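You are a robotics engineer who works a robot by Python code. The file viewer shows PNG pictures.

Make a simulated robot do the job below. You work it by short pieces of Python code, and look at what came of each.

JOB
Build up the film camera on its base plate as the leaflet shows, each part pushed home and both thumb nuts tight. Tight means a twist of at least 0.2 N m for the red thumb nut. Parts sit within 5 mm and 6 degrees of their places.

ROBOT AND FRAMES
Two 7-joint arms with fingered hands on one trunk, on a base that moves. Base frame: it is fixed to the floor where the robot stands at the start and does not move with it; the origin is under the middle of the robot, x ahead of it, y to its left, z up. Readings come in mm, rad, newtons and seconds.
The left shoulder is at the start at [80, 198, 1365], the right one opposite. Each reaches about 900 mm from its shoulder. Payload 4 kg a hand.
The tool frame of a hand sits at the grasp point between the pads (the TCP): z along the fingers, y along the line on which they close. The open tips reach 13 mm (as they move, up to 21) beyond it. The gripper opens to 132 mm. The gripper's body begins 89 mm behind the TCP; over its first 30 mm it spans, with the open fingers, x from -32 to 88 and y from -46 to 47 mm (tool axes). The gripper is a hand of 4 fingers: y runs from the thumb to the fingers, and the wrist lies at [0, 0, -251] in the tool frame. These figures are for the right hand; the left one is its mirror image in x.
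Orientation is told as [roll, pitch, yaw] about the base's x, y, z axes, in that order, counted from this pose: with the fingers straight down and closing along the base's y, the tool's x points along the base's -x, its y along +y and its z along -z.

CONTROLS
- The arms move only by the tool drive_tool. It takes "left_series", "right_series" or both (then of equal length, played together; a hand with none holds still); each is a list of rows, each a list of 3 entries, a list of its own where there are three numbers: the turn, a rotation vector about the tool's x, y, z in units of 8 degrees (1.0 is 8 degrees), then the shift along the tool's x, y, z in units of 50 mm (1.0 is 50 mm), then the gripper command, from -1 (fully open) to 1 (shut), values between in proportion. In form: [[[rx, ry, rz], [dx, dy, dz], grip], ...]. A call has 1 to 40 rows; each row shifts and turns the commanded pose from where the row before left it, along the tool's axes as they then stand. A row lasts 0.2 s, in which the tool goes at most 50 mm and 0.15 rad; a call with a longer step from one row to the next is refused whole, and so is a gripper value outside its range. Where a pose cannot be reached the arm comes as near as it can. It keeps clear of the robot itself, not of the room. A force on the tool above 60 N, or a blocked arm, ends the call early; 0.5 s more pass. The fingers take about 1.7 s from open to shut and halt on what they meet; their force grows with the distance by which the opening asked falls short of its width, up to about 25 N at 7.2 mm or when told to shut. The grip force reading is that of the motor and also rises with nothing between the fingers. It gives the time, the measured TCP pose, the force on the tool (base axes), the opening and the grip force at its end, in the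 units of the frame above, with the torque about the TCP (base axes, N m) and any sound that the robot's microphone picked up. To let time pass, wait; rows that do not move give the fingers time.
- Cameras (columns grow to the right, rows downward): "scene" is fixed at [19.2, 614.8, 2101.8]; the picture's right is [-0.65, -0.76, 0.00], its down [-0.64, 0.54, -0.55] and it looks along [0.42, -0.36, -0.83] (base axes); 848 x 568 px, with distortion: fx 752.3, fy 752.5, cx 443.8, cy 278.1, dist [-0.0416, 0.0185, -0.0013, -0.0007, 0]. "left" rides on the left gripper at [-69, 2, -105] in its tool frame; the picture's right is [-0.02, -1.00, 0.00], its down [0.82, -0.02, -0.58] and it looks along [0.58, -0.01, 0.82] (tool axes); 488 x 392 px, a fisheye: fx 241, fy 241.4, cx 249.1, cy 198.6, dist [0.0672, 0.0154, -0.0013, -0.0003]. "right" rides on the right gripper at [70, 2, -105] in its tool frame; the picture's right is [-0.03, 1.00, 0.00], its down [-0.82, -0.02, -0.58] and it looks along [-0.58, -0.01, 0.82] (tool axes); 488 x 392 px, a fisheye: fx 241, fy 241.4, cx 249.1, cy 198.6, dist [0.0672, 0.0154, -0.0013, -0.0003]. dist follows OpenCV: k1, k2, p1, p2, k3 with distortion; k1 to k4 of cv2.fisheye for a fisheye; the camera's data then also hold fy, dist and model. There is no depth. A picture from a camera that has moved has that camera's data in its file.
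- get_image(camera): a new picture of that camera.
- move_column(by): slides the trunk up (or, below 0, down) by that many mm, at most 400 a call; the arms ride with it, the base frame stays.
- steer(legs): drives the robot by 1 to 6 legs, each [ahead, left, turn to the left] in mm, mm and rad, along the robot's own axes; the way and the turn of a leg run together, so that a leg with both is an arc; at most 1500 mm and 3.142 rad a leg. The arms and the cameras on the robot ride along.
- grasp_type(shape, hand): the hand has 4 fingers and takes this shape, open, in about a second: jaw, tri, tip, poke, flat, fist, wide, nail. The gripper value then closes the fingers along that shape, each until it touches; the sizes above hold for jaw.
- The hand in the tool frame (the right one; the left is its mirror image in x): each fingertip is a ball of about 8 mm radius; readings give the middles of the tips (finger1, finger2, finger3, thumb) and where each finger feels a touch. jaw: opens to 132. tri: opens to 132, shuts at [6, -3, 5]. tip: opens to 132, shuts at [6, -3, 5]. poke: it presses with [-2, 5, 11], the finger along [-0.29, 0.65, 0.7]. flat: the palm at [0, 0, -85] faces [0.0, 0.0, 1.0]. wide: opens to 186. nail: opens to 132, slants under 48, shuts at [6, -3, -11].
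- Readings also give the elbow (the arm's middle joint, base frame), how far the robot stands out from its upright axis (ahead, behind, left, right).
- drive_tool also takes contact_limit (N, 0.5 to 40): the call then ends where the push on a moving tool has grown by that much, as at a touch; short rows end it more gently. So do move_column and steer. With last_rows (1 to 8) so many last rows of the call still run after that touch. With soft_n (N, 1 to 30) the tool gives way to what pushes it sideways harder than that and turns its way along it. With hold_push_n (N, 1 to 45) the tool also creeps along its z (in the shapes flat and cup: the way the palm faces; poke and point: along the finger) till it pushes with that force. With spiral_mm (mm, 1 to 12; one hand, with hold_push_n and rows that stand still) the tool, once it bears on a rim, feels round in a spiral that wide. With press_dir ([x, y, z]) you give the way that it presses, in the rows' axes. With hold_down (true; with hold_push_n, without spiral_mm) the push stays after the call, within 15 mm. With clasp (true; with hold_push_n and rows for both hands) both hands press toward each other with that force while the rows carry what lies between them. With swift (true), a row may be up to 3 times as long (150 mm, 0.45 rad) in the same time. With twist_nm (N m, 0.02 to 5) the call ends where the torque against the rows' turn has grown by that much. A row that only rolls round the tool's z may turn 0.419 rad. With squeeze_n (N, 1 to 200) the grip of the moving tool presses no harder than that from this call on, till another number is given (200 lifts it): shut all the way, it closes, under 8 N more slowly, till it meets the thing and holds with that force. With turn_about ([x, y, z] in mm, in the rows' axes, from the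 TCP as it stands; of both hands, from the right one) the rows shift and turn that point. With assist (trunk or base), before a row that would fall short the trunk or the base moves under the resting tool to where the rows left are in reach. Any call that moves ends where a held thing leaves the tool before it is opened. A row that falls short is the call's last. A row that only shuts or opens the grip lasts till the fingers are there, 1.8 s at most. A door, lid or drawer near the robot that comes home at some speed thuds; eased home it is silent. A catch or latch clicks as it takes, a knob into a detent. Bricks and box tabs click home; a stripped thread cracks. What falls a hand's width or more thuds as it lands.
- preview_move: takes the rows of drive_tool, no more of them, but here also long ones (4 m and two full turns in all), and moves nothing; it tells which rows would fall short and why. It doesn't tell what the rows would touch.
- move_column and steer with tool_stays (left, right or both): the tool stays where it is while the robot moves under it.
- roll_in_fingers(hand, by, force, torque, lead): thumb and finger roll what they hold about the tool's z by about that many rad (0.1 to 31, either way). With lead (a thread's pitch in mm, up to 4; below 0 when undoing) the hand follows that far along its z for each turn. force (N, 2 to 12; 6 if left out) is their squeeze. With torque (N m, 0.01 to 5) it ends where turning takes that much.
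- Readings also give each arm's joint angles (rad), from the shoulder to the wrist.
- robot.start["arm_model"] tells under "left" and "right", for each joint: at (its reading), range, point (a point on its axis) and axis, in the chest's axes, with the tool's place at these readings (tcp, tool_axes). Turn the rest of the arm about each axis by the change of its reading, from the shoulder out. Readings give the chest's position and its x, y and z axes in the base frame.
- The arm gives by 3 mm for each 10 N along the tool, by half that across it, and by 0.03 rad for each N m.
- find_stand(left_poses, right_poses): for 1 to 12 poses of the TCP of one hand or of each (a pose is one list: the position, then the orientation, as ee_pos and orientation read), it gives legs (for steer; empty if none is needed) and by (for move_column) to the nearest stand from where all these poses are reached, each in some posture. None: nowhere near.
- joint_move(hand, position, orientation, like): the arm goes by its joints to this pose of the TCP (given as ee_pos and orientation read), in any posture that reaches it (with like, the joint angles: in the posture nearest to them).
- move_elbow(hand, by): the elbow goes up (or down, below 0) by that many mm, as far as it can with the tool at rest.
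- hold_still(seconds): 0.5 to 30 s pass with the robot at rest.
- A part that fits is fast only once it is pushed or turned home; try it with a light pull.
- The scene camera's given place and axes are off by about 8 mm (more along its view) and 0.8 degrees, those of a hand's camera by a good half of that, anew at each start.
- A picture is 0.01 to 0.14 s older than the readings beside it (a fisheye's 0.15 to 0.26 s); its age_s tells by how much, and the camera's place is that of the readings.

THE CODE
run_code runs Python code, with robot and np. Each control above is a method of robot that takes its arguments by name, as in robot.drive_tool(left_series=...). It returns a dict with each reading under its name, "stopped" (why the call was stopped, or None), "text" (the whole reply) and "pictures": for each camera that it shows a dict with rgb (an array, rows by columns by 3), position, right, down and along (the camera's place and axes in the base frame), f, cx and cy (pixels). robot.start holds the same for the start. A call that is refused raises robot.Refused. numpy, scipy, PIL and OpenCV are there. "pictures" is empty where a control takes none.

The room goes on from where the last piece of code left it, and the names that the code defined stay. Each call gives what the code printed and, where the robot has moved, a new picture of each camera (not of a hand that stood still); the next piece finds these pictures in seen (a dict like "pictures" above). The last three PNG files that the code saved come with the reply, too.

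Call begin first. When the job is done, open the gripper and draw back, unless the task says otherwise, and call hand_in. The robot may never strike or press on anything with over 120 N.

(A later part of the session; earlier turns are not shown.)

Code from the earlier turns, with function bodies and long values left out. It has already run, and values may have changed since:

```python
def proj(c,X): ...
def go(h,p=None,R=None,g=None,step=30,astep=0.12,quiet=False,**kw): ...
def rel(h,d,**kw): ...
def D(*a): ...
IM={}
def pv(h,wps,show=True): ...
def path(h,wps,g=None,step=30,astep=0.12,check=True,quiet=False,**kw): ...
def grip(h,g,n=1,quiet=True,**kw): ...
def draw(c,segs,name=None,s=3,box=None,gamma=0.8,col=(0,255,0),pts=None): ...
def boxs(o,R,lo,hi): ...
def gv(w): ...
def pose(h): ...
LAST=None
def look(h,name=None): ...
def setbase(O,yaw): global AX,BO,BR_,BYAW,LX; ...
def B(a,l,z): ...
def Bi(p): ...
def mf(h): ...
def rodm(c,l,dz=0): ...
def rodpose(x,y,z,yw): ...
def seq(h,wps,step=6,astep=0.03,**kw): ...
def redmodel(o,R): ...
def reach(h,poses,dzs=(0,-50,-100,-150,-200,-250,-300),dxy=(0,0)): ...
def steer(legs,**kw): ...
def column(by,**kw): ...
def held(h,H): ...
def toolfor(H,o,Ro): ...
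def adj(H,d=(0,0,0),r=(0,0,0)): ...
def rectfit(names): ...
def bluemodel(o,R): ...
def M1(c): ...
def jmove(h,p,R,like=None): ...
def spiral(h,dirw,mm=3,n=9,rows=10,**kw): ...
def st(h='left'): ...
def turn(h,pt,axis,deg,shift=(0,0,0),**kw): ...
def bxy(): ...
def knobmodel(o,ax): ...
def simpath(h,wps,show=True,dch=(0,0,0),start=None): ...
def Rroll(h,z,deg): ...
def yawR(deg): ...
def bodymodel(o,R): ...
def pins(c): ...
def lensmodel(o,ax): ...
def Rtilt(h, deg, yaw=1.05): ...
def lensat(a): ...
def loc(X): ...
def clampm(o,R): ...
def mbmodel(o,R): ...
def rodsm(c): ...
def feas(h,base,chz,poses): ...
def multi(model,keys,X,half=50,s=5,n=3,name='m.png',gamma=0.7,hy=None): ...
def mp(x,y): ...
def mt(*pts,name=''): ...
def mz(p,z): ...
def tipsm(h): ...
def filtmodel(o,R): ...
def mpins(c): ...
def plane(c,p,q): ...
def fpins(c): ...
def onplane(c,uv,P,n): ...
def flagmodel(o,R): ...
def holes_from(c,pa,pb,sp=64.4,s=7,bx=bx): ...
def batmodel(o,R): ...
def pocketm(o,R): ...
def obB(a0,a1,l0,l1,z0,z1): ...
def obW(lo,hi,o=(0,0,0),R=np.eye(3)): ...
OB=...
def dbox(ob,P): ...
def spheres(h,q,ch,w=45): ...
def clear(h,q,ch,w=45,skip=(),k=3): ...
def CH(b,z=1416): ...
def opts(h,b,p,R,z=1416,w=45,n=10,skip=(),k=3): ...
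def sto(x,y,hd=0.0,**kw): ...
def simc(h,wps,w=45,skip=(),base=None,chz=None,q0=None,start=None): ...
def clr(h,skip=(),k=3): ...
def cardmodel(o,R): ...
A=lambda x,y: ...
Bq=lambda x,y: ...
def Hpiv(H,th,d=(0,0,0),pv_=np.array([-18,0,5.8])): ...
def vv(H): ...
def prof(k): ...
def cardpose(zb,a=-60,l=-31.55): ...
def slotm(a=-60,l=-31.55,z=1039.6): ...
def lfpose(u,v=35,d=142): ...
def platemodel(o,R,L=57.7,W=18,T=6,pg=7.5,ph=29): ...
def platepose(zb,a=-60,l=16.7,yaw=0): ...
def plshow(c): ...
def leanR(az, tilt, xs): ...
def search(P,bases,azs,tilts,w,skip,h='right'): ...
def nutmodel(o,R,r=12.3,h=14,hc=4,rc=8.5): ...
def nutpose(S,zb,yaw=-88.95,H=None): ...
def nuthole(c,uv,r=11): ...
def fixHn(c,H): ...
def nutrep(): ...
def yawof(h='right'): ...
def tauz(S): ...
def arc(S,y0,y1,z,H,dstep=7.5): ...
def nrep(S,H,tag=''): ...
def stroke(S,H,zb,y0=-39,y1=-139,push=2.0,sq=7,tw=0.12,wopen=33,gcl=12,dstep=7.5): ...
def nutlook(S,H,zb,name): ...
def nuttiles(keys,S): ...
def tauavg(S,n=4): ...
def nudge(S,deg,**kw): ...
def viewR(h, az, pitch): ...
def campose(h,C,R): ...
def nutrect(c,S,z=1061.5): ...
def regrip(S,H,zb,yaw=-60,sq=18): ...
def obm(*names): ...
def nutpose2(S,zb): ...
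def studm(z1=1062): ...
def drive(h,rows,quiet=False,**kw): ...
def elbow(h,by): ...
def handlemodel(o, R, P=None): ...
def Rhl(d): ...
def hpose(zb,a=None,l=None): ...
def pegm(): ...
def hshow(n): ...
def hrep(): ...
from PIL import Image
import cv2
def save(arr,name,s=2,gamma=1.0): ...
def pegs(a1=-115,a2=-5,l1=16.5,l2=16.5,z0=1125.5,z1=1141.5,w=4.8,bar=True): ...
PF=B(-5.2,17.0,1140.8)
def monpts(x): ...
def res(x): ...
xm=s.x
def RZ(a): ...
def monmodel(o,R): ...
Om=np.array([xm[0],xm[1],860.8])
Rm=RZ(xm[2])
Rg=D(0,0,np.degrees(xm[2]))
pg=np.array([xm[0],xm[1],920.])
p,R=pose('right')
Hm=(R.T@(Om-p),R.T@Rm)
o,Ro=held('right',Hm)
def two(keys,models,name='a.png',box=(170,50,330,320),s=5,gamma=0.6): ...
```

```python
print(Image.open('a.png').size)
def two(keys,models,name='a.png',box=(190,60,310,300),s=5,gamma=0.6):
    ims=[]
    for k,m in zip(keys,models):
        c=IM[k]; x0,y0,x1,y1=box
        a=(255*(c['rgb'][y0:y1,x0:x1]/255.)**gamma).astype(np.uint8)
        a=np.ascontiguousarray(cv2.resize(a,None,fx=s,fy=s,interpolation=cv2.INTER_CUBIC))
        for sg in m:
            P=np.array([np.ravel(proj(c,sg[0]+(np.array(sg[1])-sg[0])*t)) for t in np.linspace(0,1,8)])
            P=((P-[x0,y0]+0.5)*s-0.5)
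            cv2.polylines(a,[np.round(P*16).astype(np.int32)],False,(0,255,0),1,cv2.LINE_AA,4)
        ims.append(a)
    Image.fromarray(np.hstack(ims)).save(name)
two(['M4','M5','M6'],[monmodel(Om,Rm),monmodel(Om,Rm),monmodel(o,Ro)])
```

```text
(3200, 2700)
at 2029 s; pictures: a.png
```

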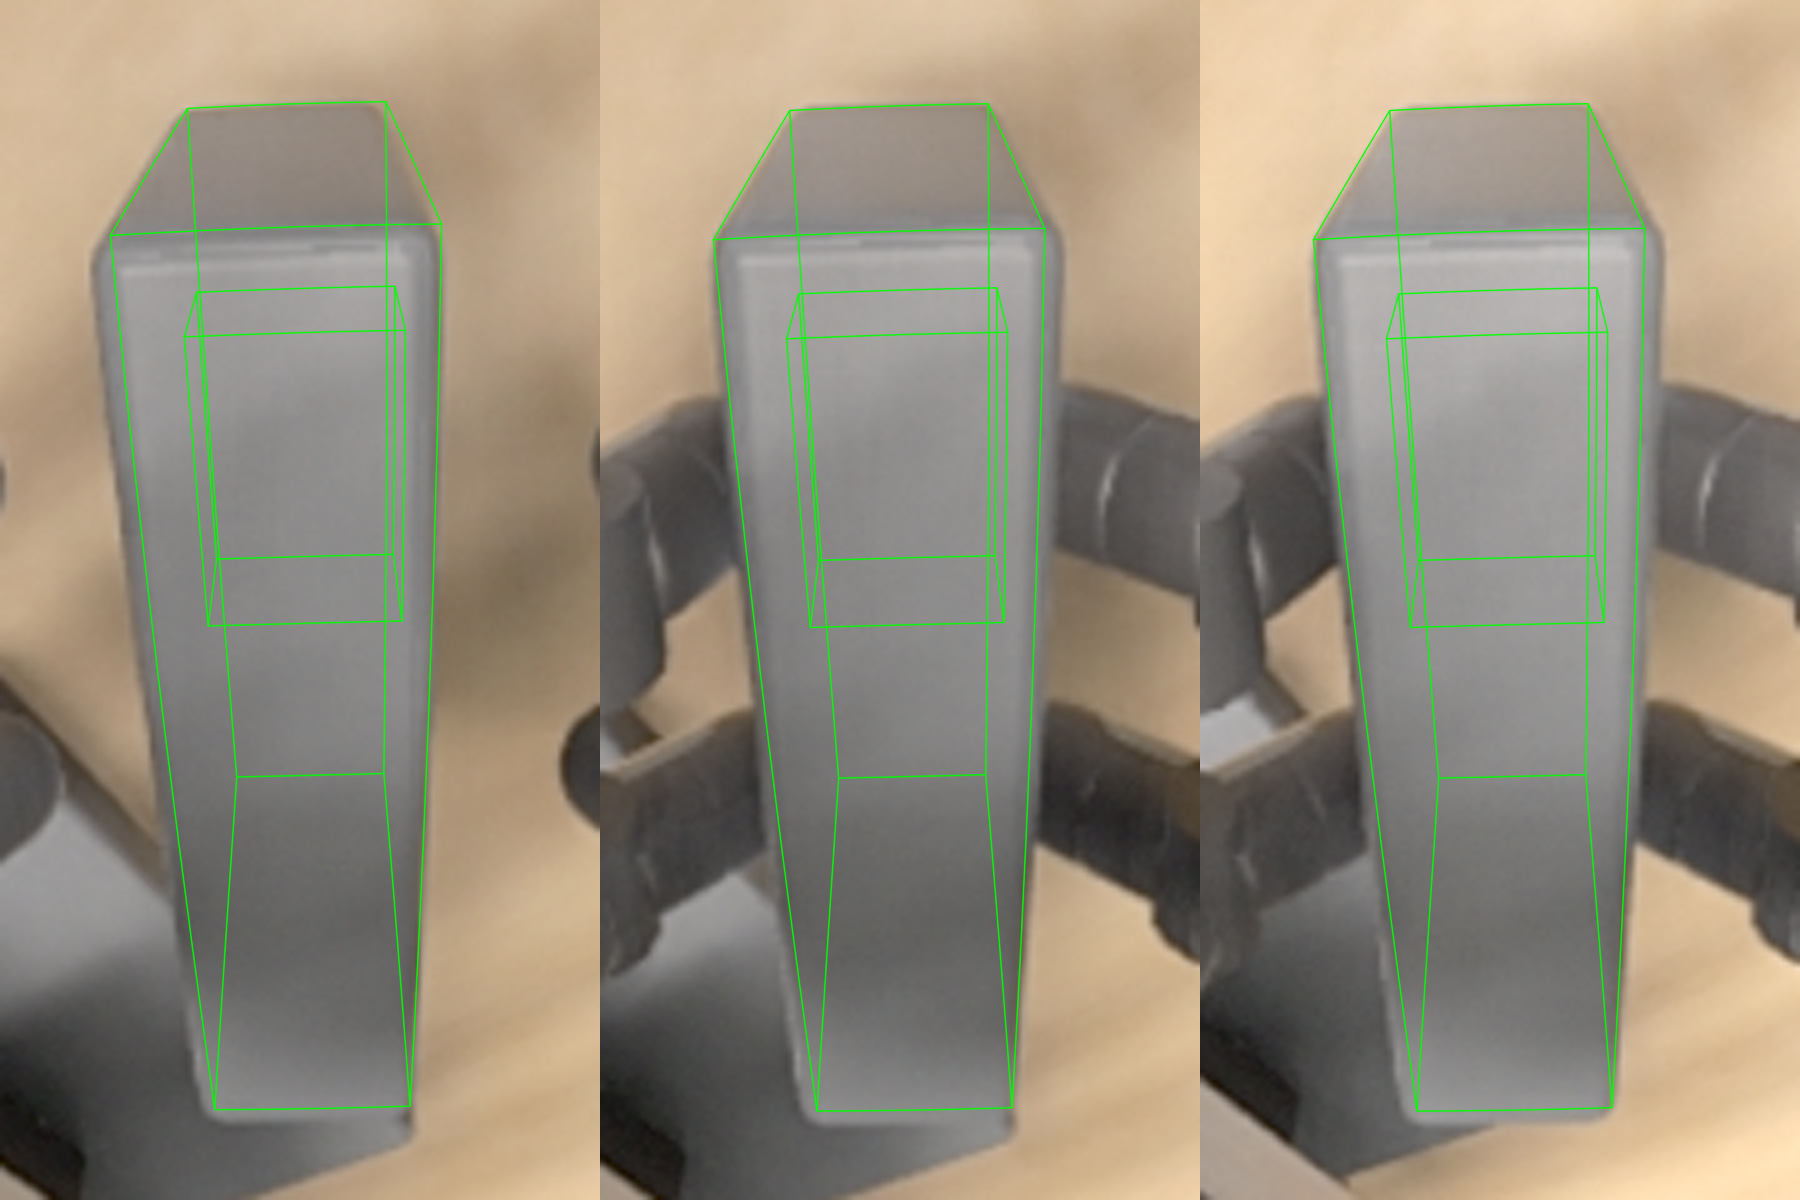

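```python
xm[3]=47.4; xm[4]=11.8; xm[5]=939.5
Hm1=(Hm[0]+np.array([0,-0.1,0]),RZ(np.radians(0.9))@Hm[1])
Hm2=(Hm[0]+np.array([-0.3,0.0,0]),RZ(np.radians(0.7))@Hm[1])
two(['M6','M6'],[monmodel(*held('right',Hm1)),monmodel(*held('right',Hm2))])
```

```text
at 2029 s; pictures: a.png
```

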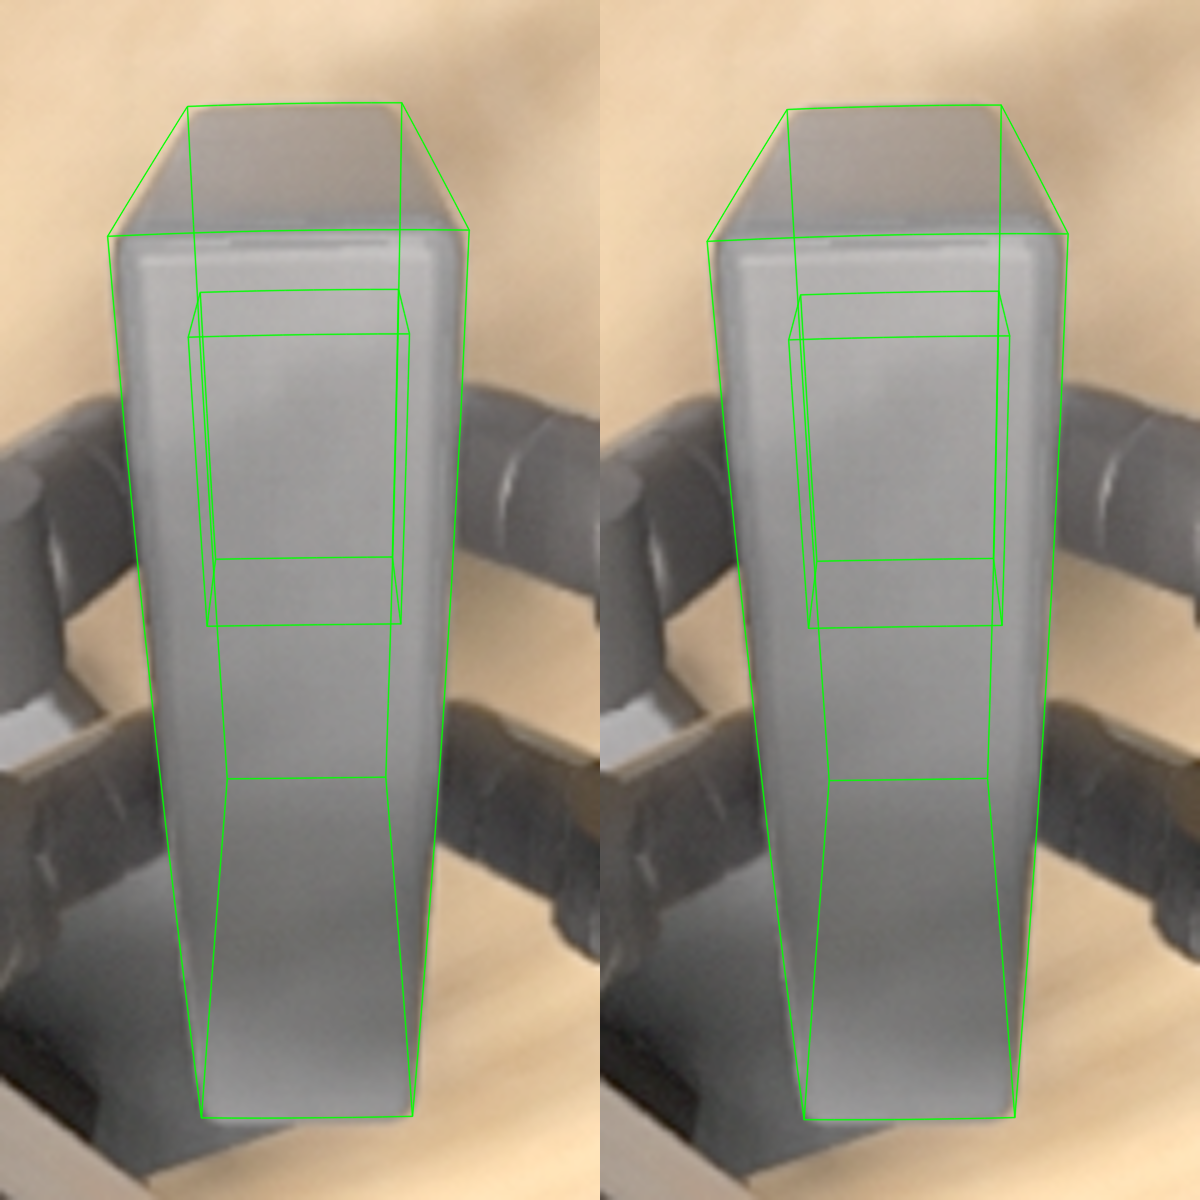

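```python
Hm=(Hm[0]+np.array([-0.3,-0.05,0]),RZ(np.radians(0.85))@Hm[1])
Rbf=np.array([AX,LX,[0,0,1.]]).T
pt,Rt=toolfor(Hm,PF+[0,0,12],Rbf); print(pt,Rt.round(3))
p,R=pose('right')
wps=[(np.array([490,50,1100.]),R),(np.array([490,20,1165.]),D(0,0,-60)),(np.array([535,-140,1205.]),Rt),(pt,Rt)]
simc('right',wps,w=22,skip=('mon',)); pv('right',wps)
```

```text
[ 592.04 -179.19 1211.79] [[-0.03  1.   -0.  ]
 [ 1.    0.03 -0.  ]
 [-0.   -0.   -1.  ]]
[-0.37  0.31  1.25  0.35  0.96 -2.47  0.29] err 0.0 m6 2.09 [(37, 'bat', 'f-18'), (48, 'bat', 'f-18tip'), (49, 'bat', 'palm')]
[-0.32  0.38  1.49  0.09  1.03 -2.55  0.81] err 0.0 m6 2.49 [(86, 'bat', 'f-18tip'), (87, 'bar', 'f-18tip'), (93, 'bar', 'f-18')]
[ 0.    0.59  1.35  0.07  1.12 -2.67  1.08] err 0.0 m6 2.57 [(56, 'pegR', 'f-18tip'), (59, 'bar', 'f-18tip'), (60, 'pegR', 'f+18tip')]
[ 0.07  0.95  0.84  0.17  1.04 -2.57  0.93] err 0.0 m6 2.57 [(55, 'pegF', 'f-18tip'), (61, 'pegF', 'f+18tip'), (70, 'bar', 'f+18tip')]
preview 14 ['every row is in reach']
at 2029 s; pictures: scene
```

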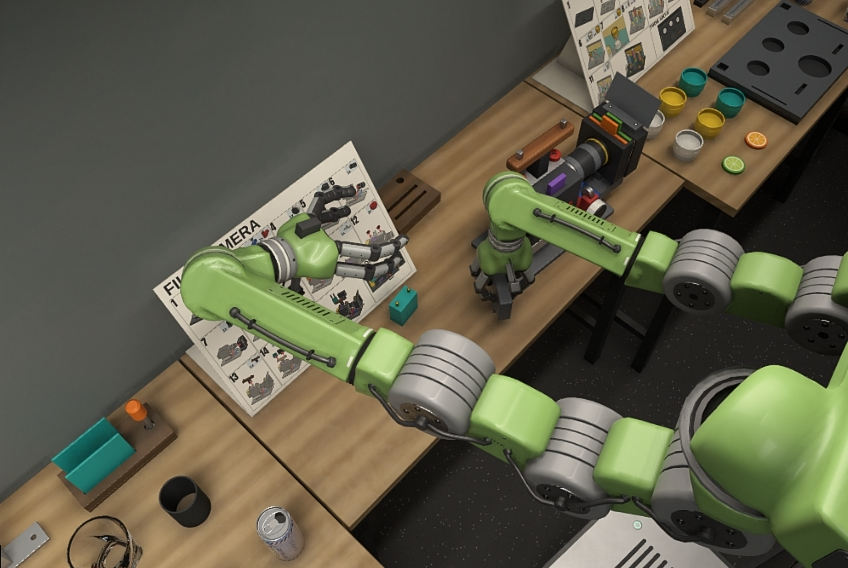

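```python
path('right',wps,step=20); look('right','M7')
Rl=viewR('left',-92,22)
print(campose('left',np.array([575,120,1140.]),Rl))
cp=campose('left',np.array([575,120,1140.]),Rl)
cp=cp if not isinstance(cp,tuple) else cp[0]
simc('left',[(cp,Rl)],w=96)
o,Ro=held('right',Hm)
two(['M7'],[monmodel(o,Ro)+pegs(-114.6,-5.2,17.1,17,z1=1140.8,w=4.6)],box=(170,0,330,310),s=5)
```

```text
right t 2035.1 p [ 592.8 -178.8 1211.3] z [0.001, -0.001, -1.0] x [-0.034, 0.999, -0.001] F [ 0.4  0.5 -1.4] T [0.02 0.01 0.02] open 21.6 gf 14.0 stop None
(array([ 572.7 ,   -3.2 , 1164.64]), array([[-0.01, -1.  , -0.03],
       [-0.37,  0.03, -0.93],
       [ 0.93, -0.  , -0.37]]))
[-0.04  0.61  0.71  0.39  1.84 -1.97 -2.35] err 0.0 m6 1.97 [(50, 'bar', 'f-18tip'), (61, 'bar', 'f+18tip'), (62, 'pegR', 'f+18tip')]
at 2036 s; pictures: scene, right, a.png
```

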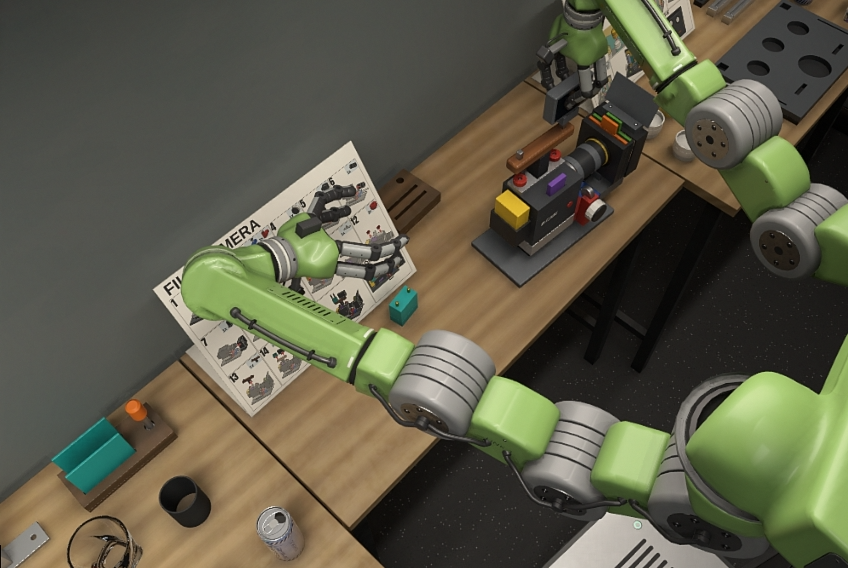

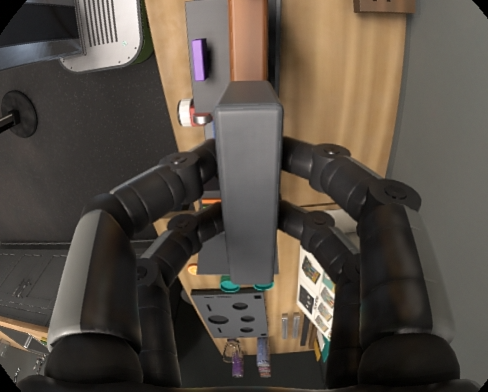

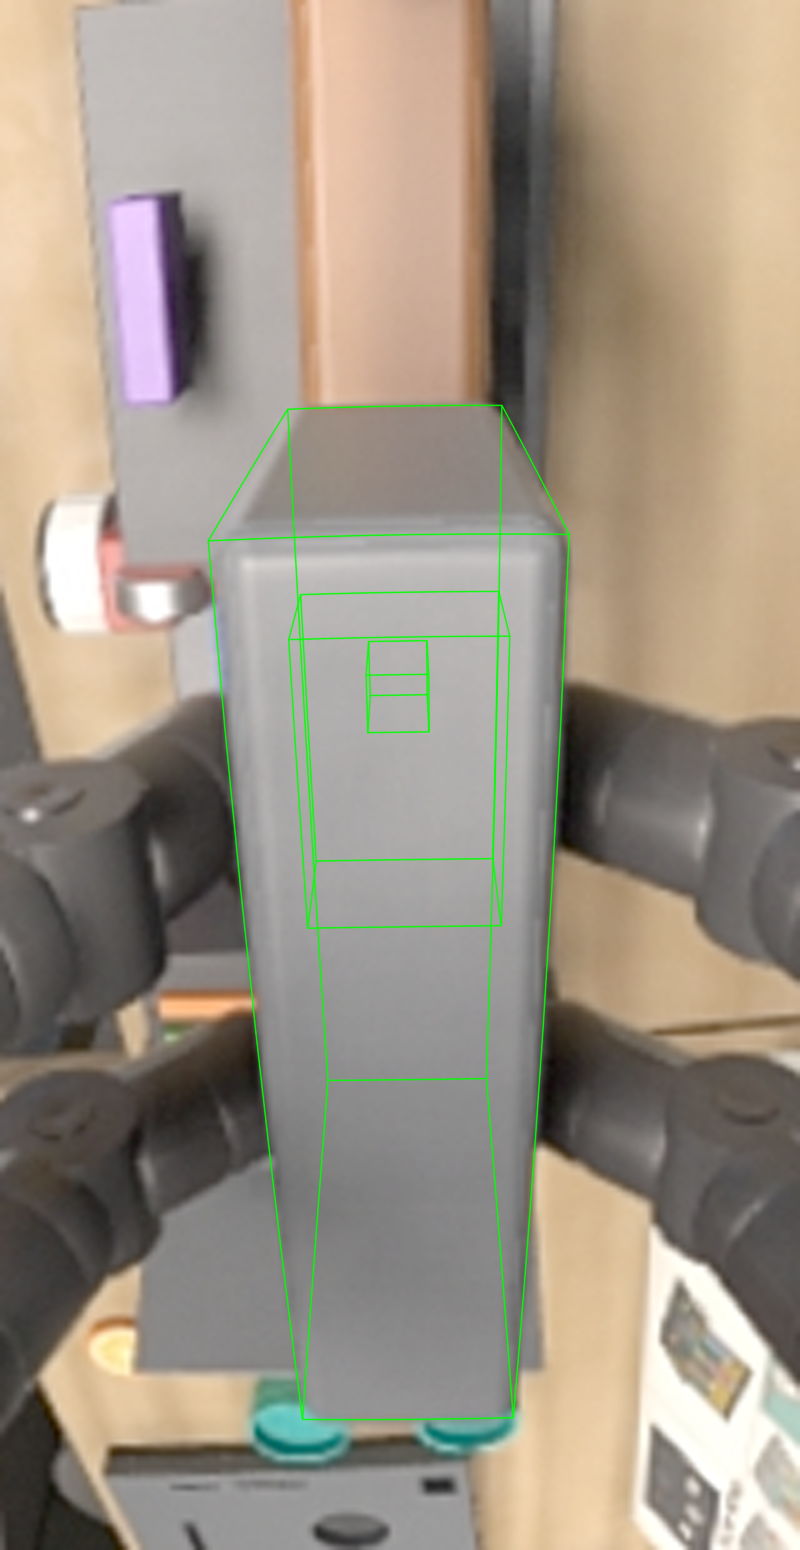

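```python
cp=campose('left',np.array([568,130,1137.]),Rl)[0]
go('left',cp,Rl); look('left','ML8')
go('right',pt-[0,0,7],Rt,step=3); look('left','ML9'); look('right','M9')
o,Ro=held('right',Hm); print(Bi(o),o)
multi(monmodel(o,Ro)+pegs(-114.6,-5.2,17.1,17,z1=1140.8,w=4.6),['ML9'],PF+[0,0,15],half=32,s=12,n=1,name='a.png',gamma=0.45)
multi([],['ML9'],PF+[0,0,15],half=32,s=12,n=1,name='b.png',gamma=0.45)
```

```text
left t 2038.4 p [ 565.8    7.2 1162.1] z [-0.032, -0.927, -0.373] x [-0.012, -0.373, 0.928] F [ 0.   0.5 -0.1] T [0.03 0.01 0.02] open 96.0 gf 0.0 stop None
right t 2040.5 p [ 591.3 -179.2 1205.2] z [-0.001, 0.001, -1.0] x [-0.031, 1.0, 0.001] F [ 0.  -1.1 -2.3] T [ 0.   -0.01  0.01] open 21.6 gf 13.9 stop None
[  -5.2    15.99 1145.99] [ 591.19 -179.8  1145.99]
at 2042 s; pictures: scene, right, left, a.png, b.png
```

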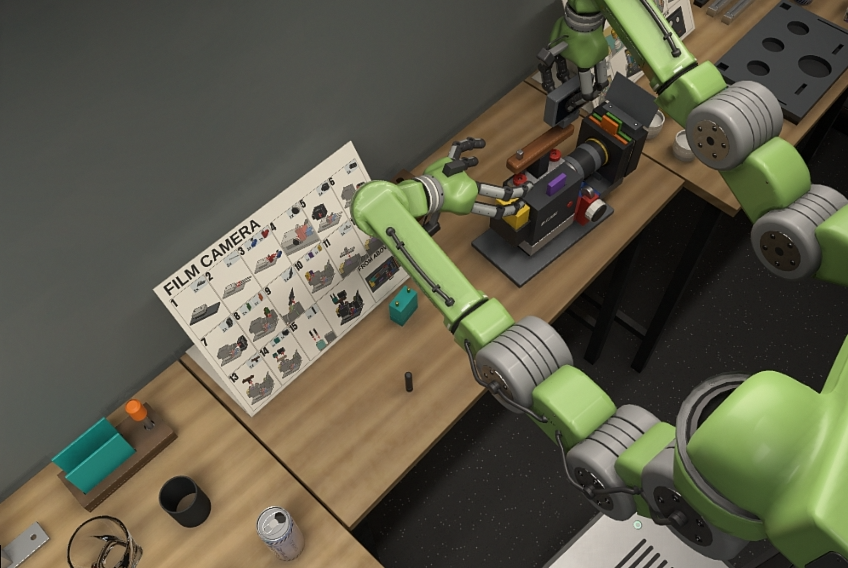

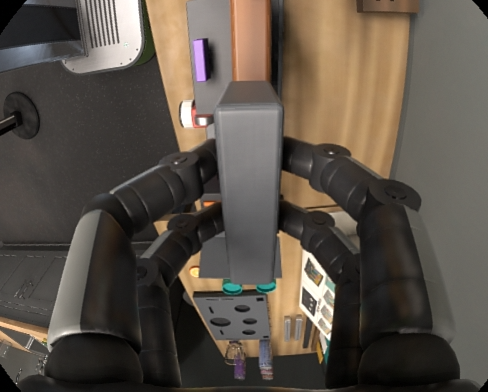

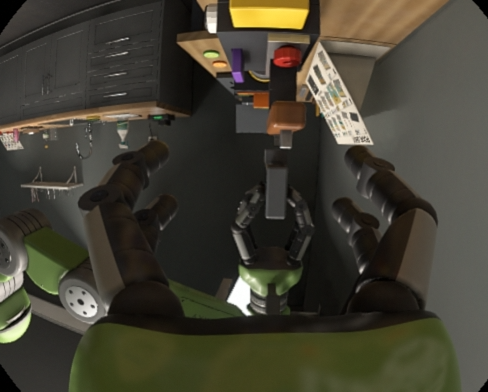

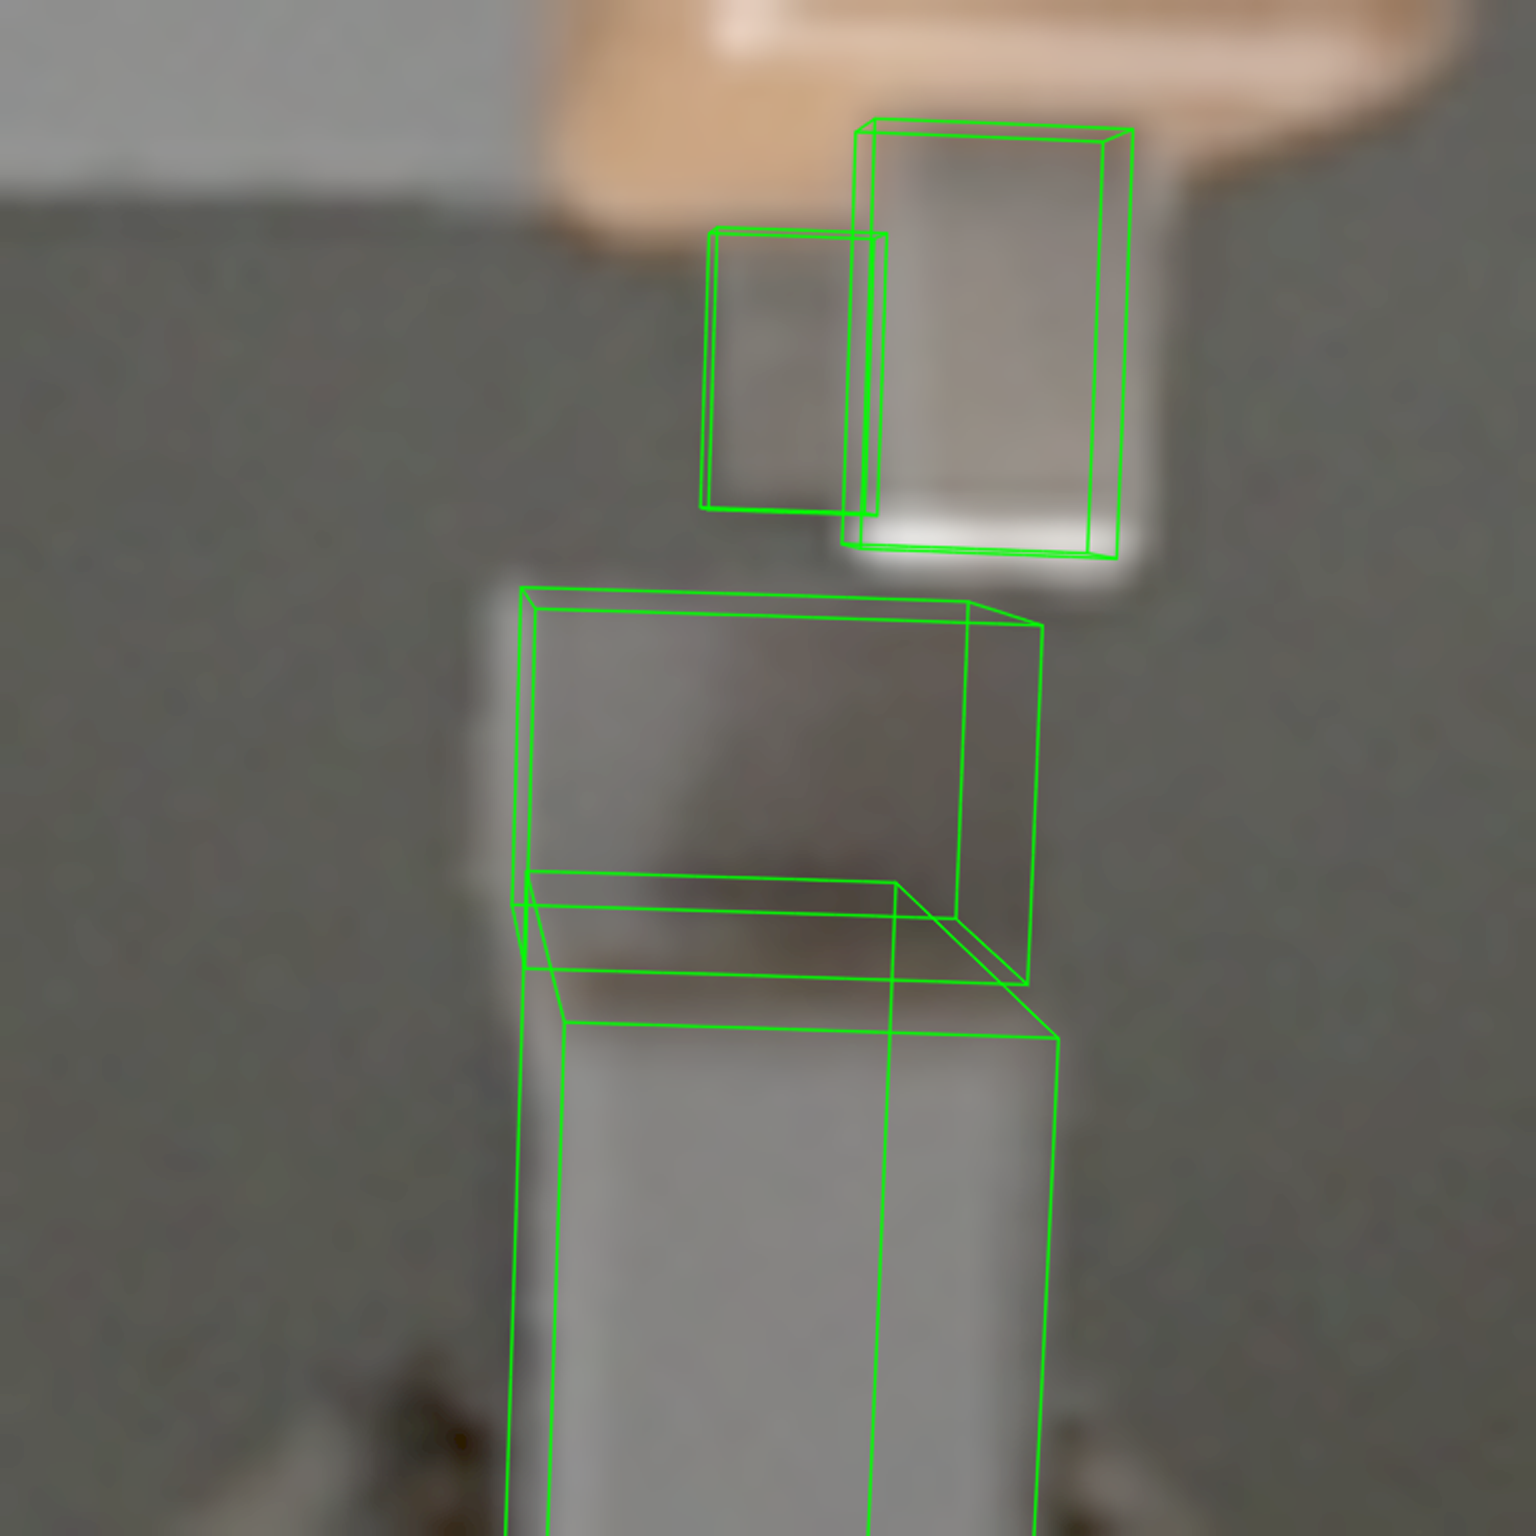

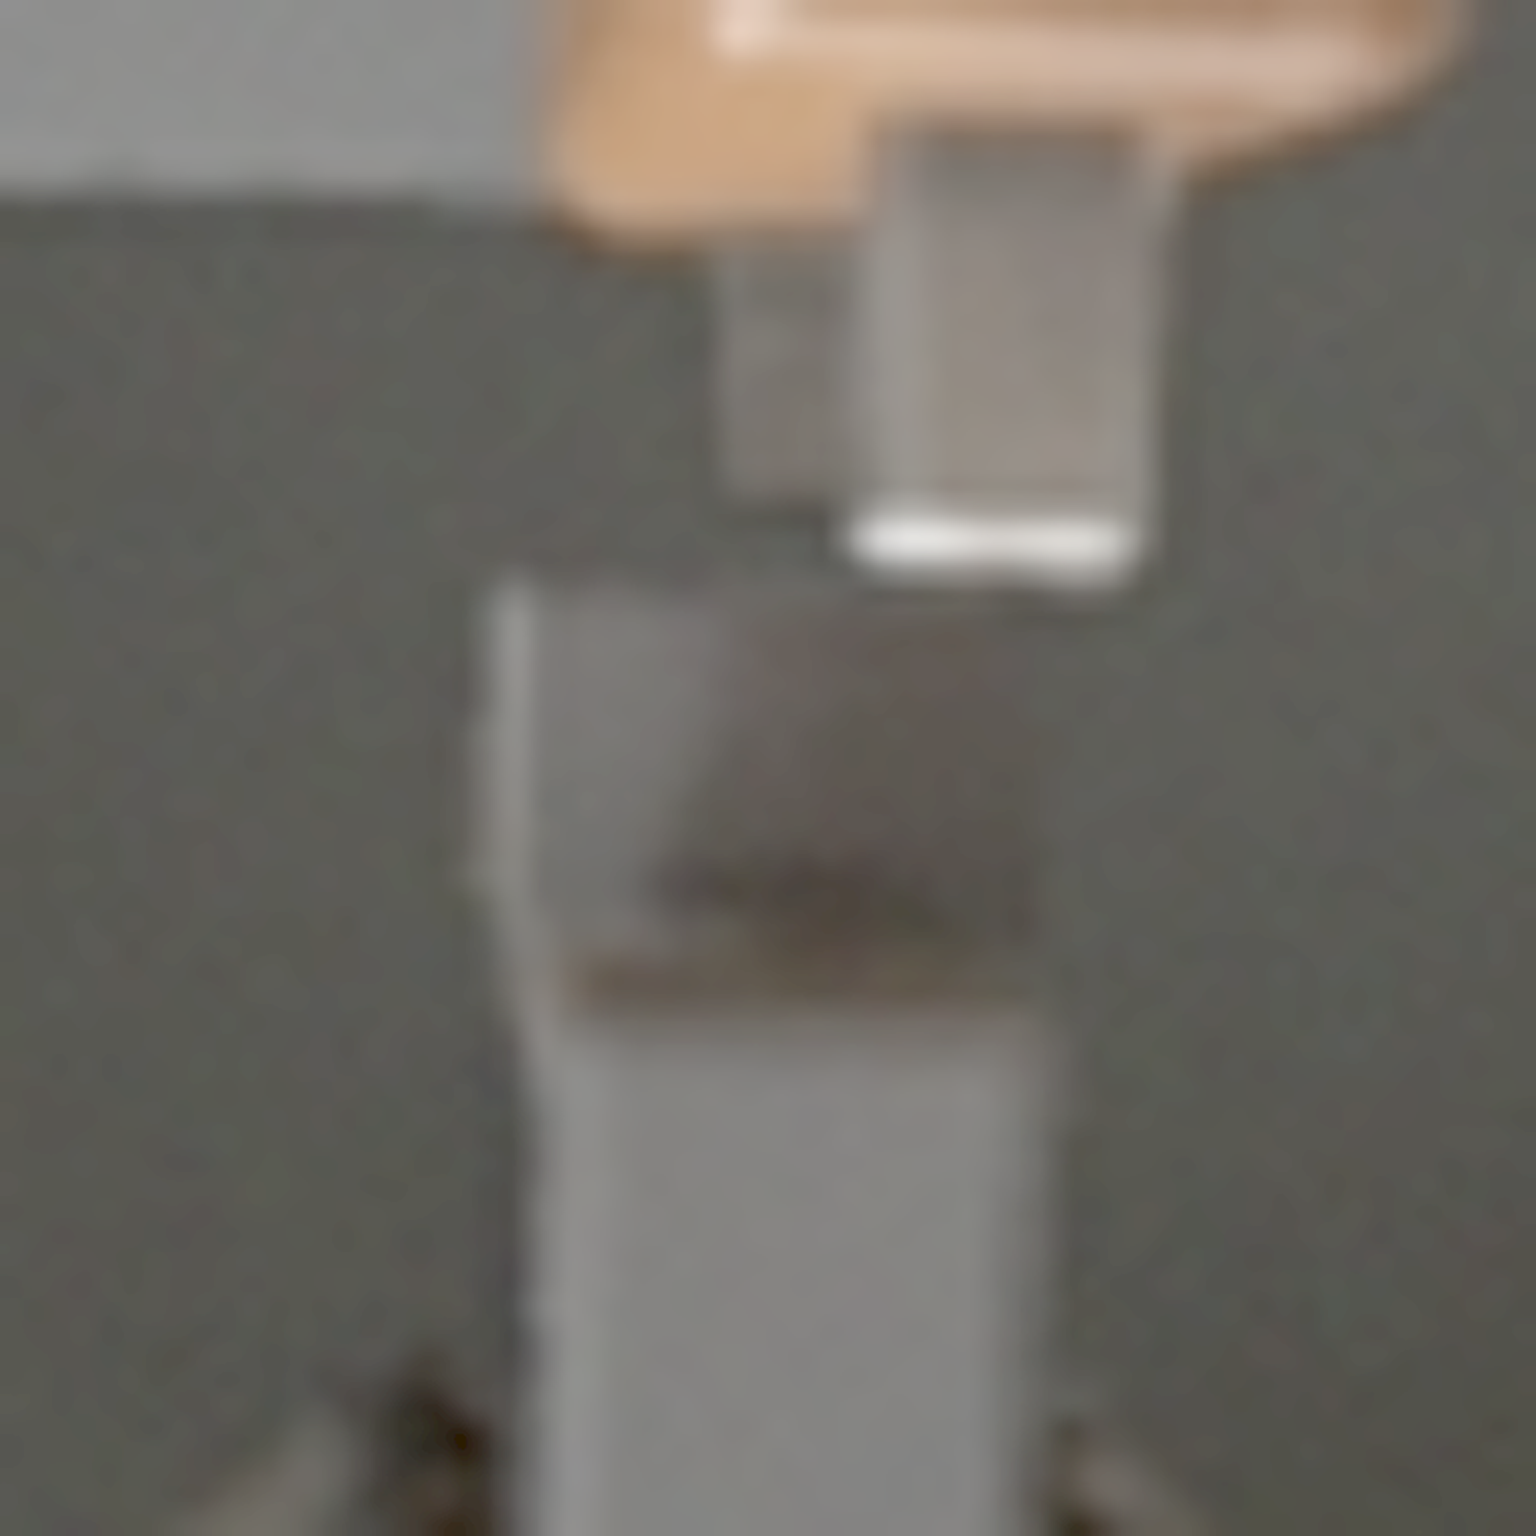

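```python
pc=pt-[0,0,9]+0.8*LX
go('right',pc,Rt,step=2); look('left','ML10'); look('right','M10')
o,Ro=held('right',Hm); print(Bi(o),o)
barm=boxs(B(-60,17,0),Rbf,[-75,-14.5,1112],[75,14.5,1122.5])
multi(monmodel(o,Ro)+pegs(-114.6,-5.2,17.1,17,z1=1140.8,w=4.6),['ML10'],PF+[0,0,15],half=32,s=8,n=1,name='a.png',gamma=0.45)
two(['M10','T3'],[monmodel(o,Ro)+barm,barm+pegs(-114.6,-5.2,17.1,17,z1=1140.8,w=4.6)],box=(190,0,310,180),s=7,name='b.png')
```

```text
right t 2042.2 p [ 592.8 -179.4 1202.8] z [-0.001, 0.001, -1.0] x [-0.032, 1.0, 0.001] F [ 0.1  0.3 -2.3] T [ 0.   -0.01  0.  ] open 21.6 gf 13.7 stop None
[  -4.82   17.4  1144.04] [ 592.61 -180.16 1144.04]
at 2043 s; pictures: scene, a.png, b.png
```

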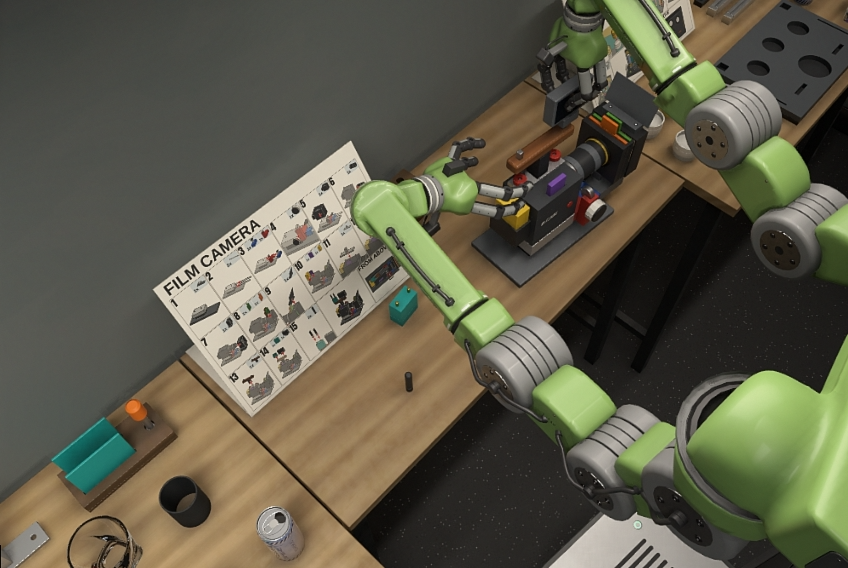

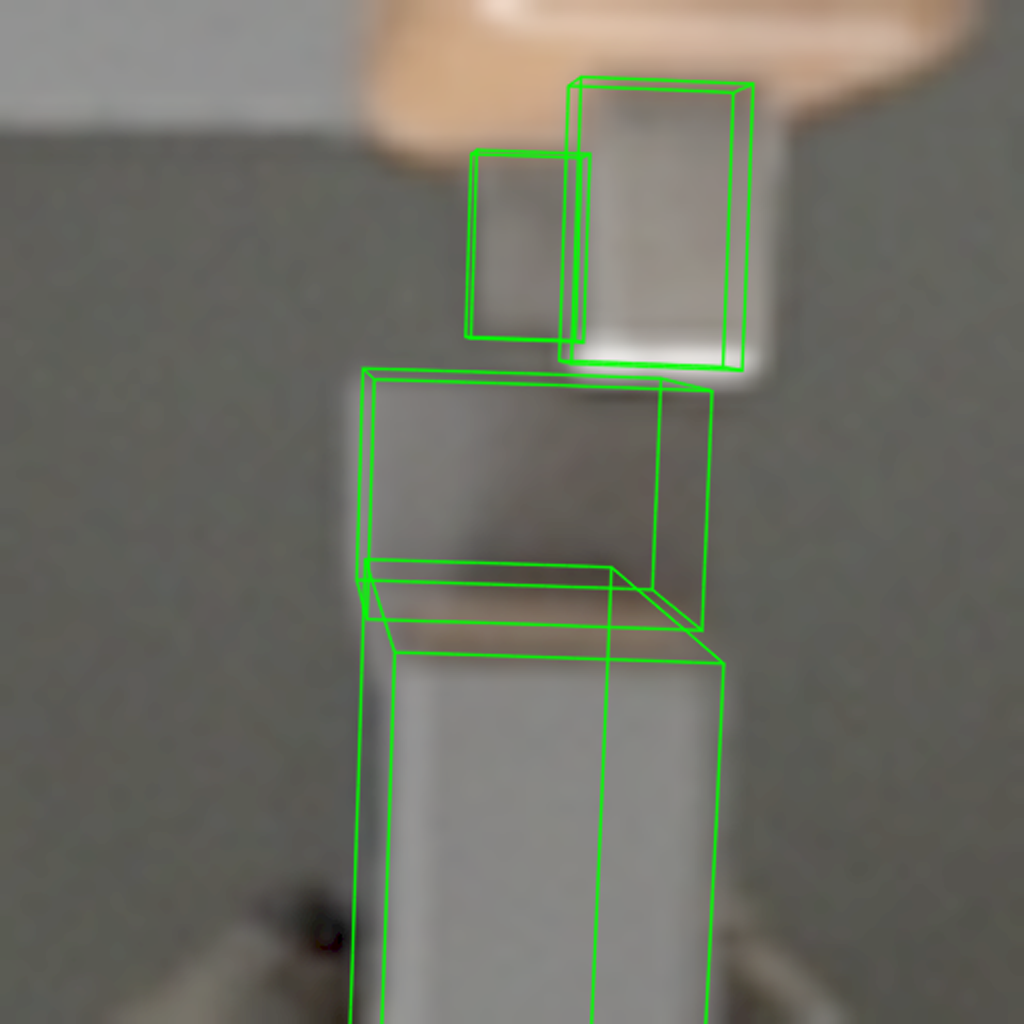

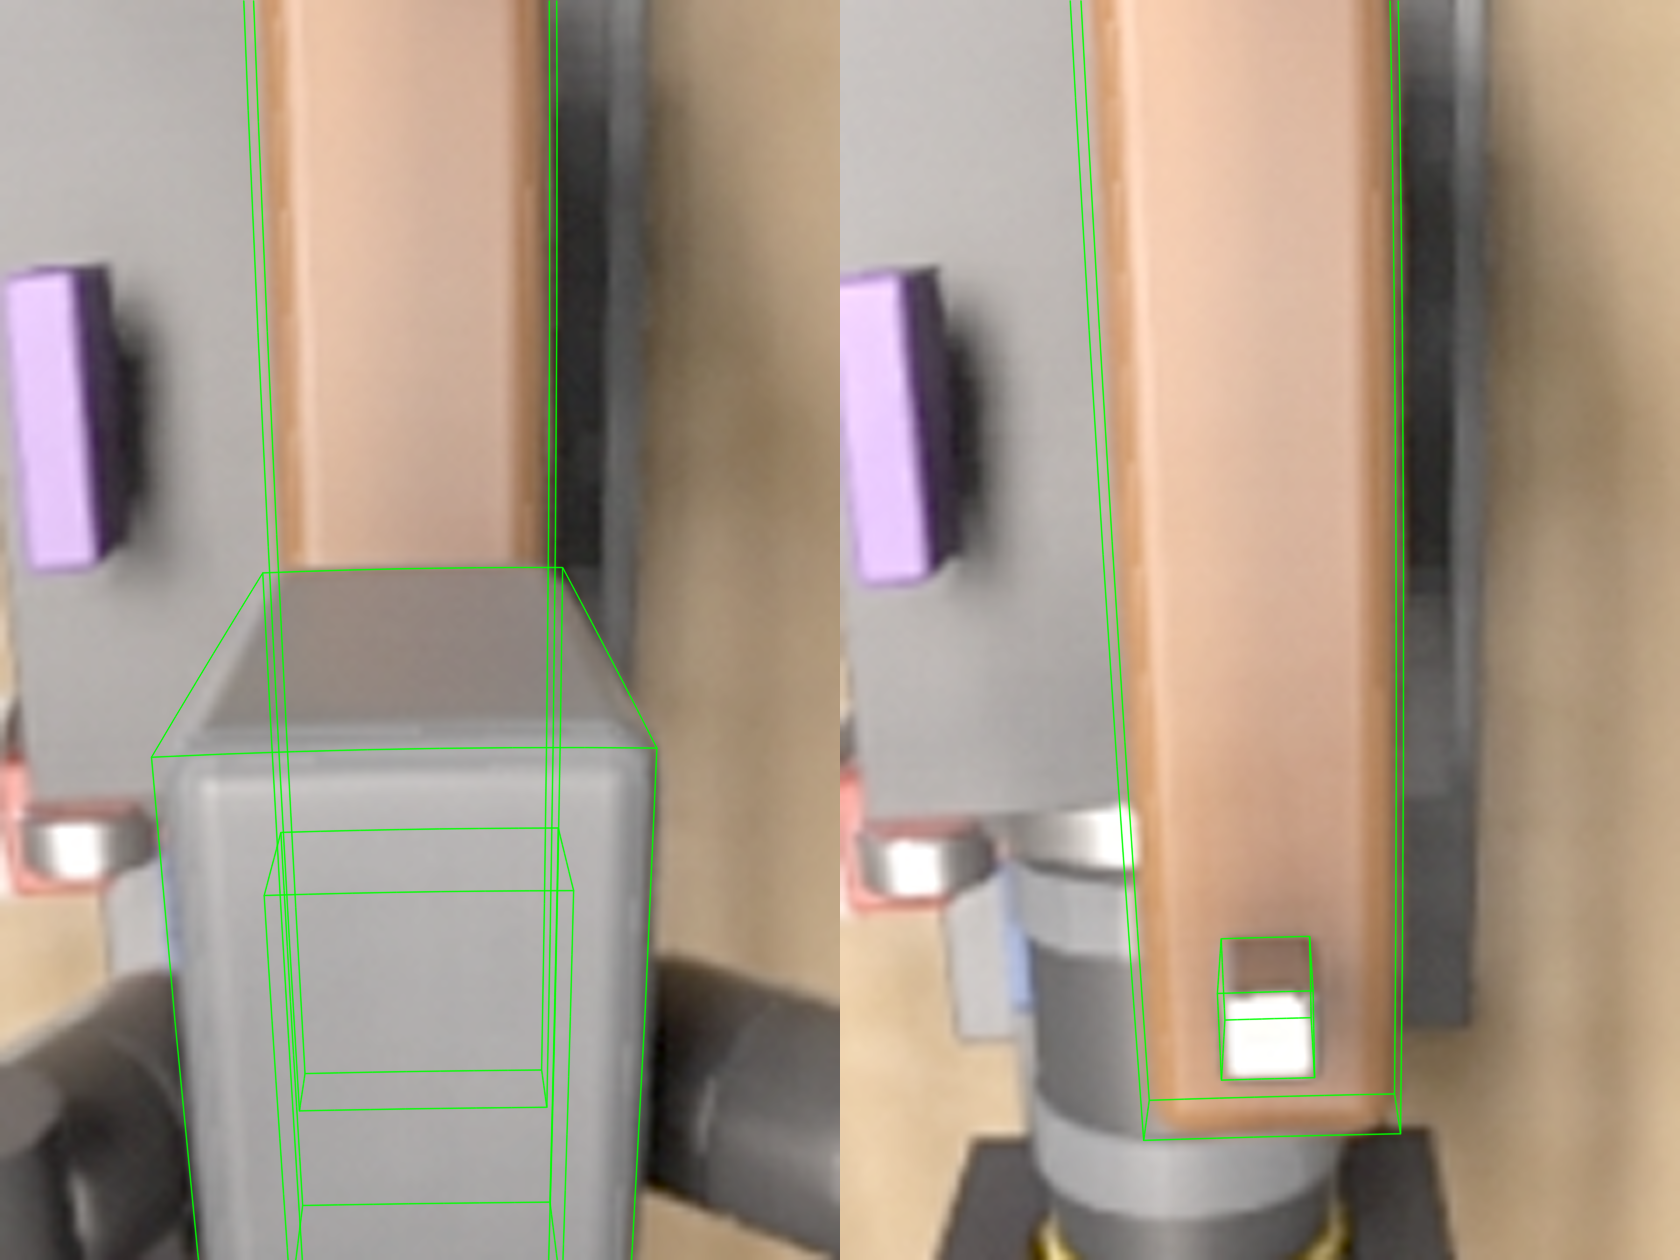

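```python
pend=pc.copy(); pend[2]=1182.5
go('right',pend,Rt,step=1.5,contact_limit=3)
o,Ro=held('right',Hm); print(Bi(o)); print(mf('right') if 'mf' in globals() else '')
print(LAST.get('text','')[-400:] if isinstance(LAST,dict) else '')
```

```text
right t 2046.5 p [ 593.  -179.2 1183. ] z [-0.001, 0.002, -1.0] x [-0.03, 1.0, 0.002] F [-0.4 -0.5  1.5] T [-0.01 -0.03  0.03] open 21.7 gf 14.0 stop None
[  -5.32   17.96 1124.05]
meanF [-0.38 -0.4   1.08] T [ 0.04 -0.03  0.02] B [  -5.8   17.8 1183. ]
[-0.38 -0.4   1.08]
, 0.223, 1.042, -2.567, 0.937]
right_elbow: [294.6, -161.4, 1356.7]
right joints allow a turn about the tool's z of: [2.094, -4.189]
trunk travel left (down, up): [-803.0, 37.0]
robot x, y, heading: [-78.3, 59.8, -0.004]
stands out: [733.0, 275.0, 275.0, 296.0]
chest position: [-73.1, 60.9, 1393.3]
chest axes: [[1.0, -0.0058, -0.0035], [0.0058, 1.0, 0.0003], [0.0035, -0.0003, 1.0]]
stops so far: 5
at 2047 s; pictures: scene, right
```

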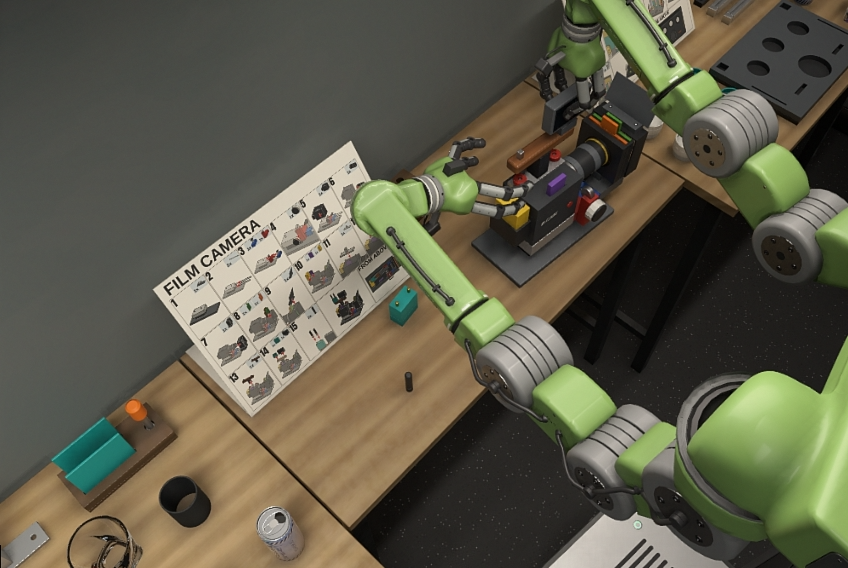

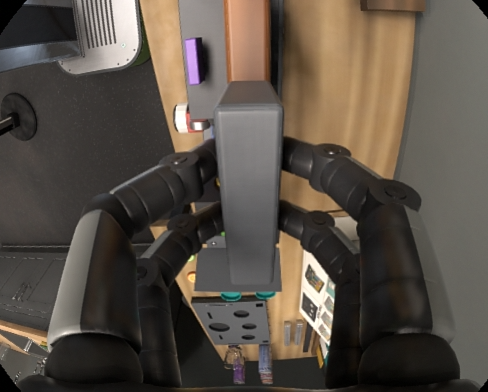

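```python
look('left','ML11')
for i in range(3):
    pend[2]-=0.8
    go('right',pend,Rt,step=0.8,quiet=True); f=mf('right')
    if f[2]>6: break
look('left','ML12'); look('right','M12')
o,Ro=held('right',Hm); print(Bi(o))
multi(monmodel(o,Ro)+pegs(-114.6,-5.2,17.1,17,z1=1140.8,w=4.6),['ML11','ML12'],PF+[0,0,0],half=45,s=5,n=2,name='a.png',gamma=0.45)
two(['M12'],[monmodel(o,Ro)+barm],box=(190,0,310,300),s=4,name='b.png')
```

```text
meanF [-0.29 -1.38  3.34] T [ 0.03 -0.01  0.03] B [  -5.8   17.8 1182.4]
meanF [-0.43 -1.95  6.75] T [ 0.03  0.01 -0.01] B [  -5.9   17.9 1182.1]
[  -4.9    18.04 1123.65]
at 2051 s; pictures: scene, a.png, b.png
```

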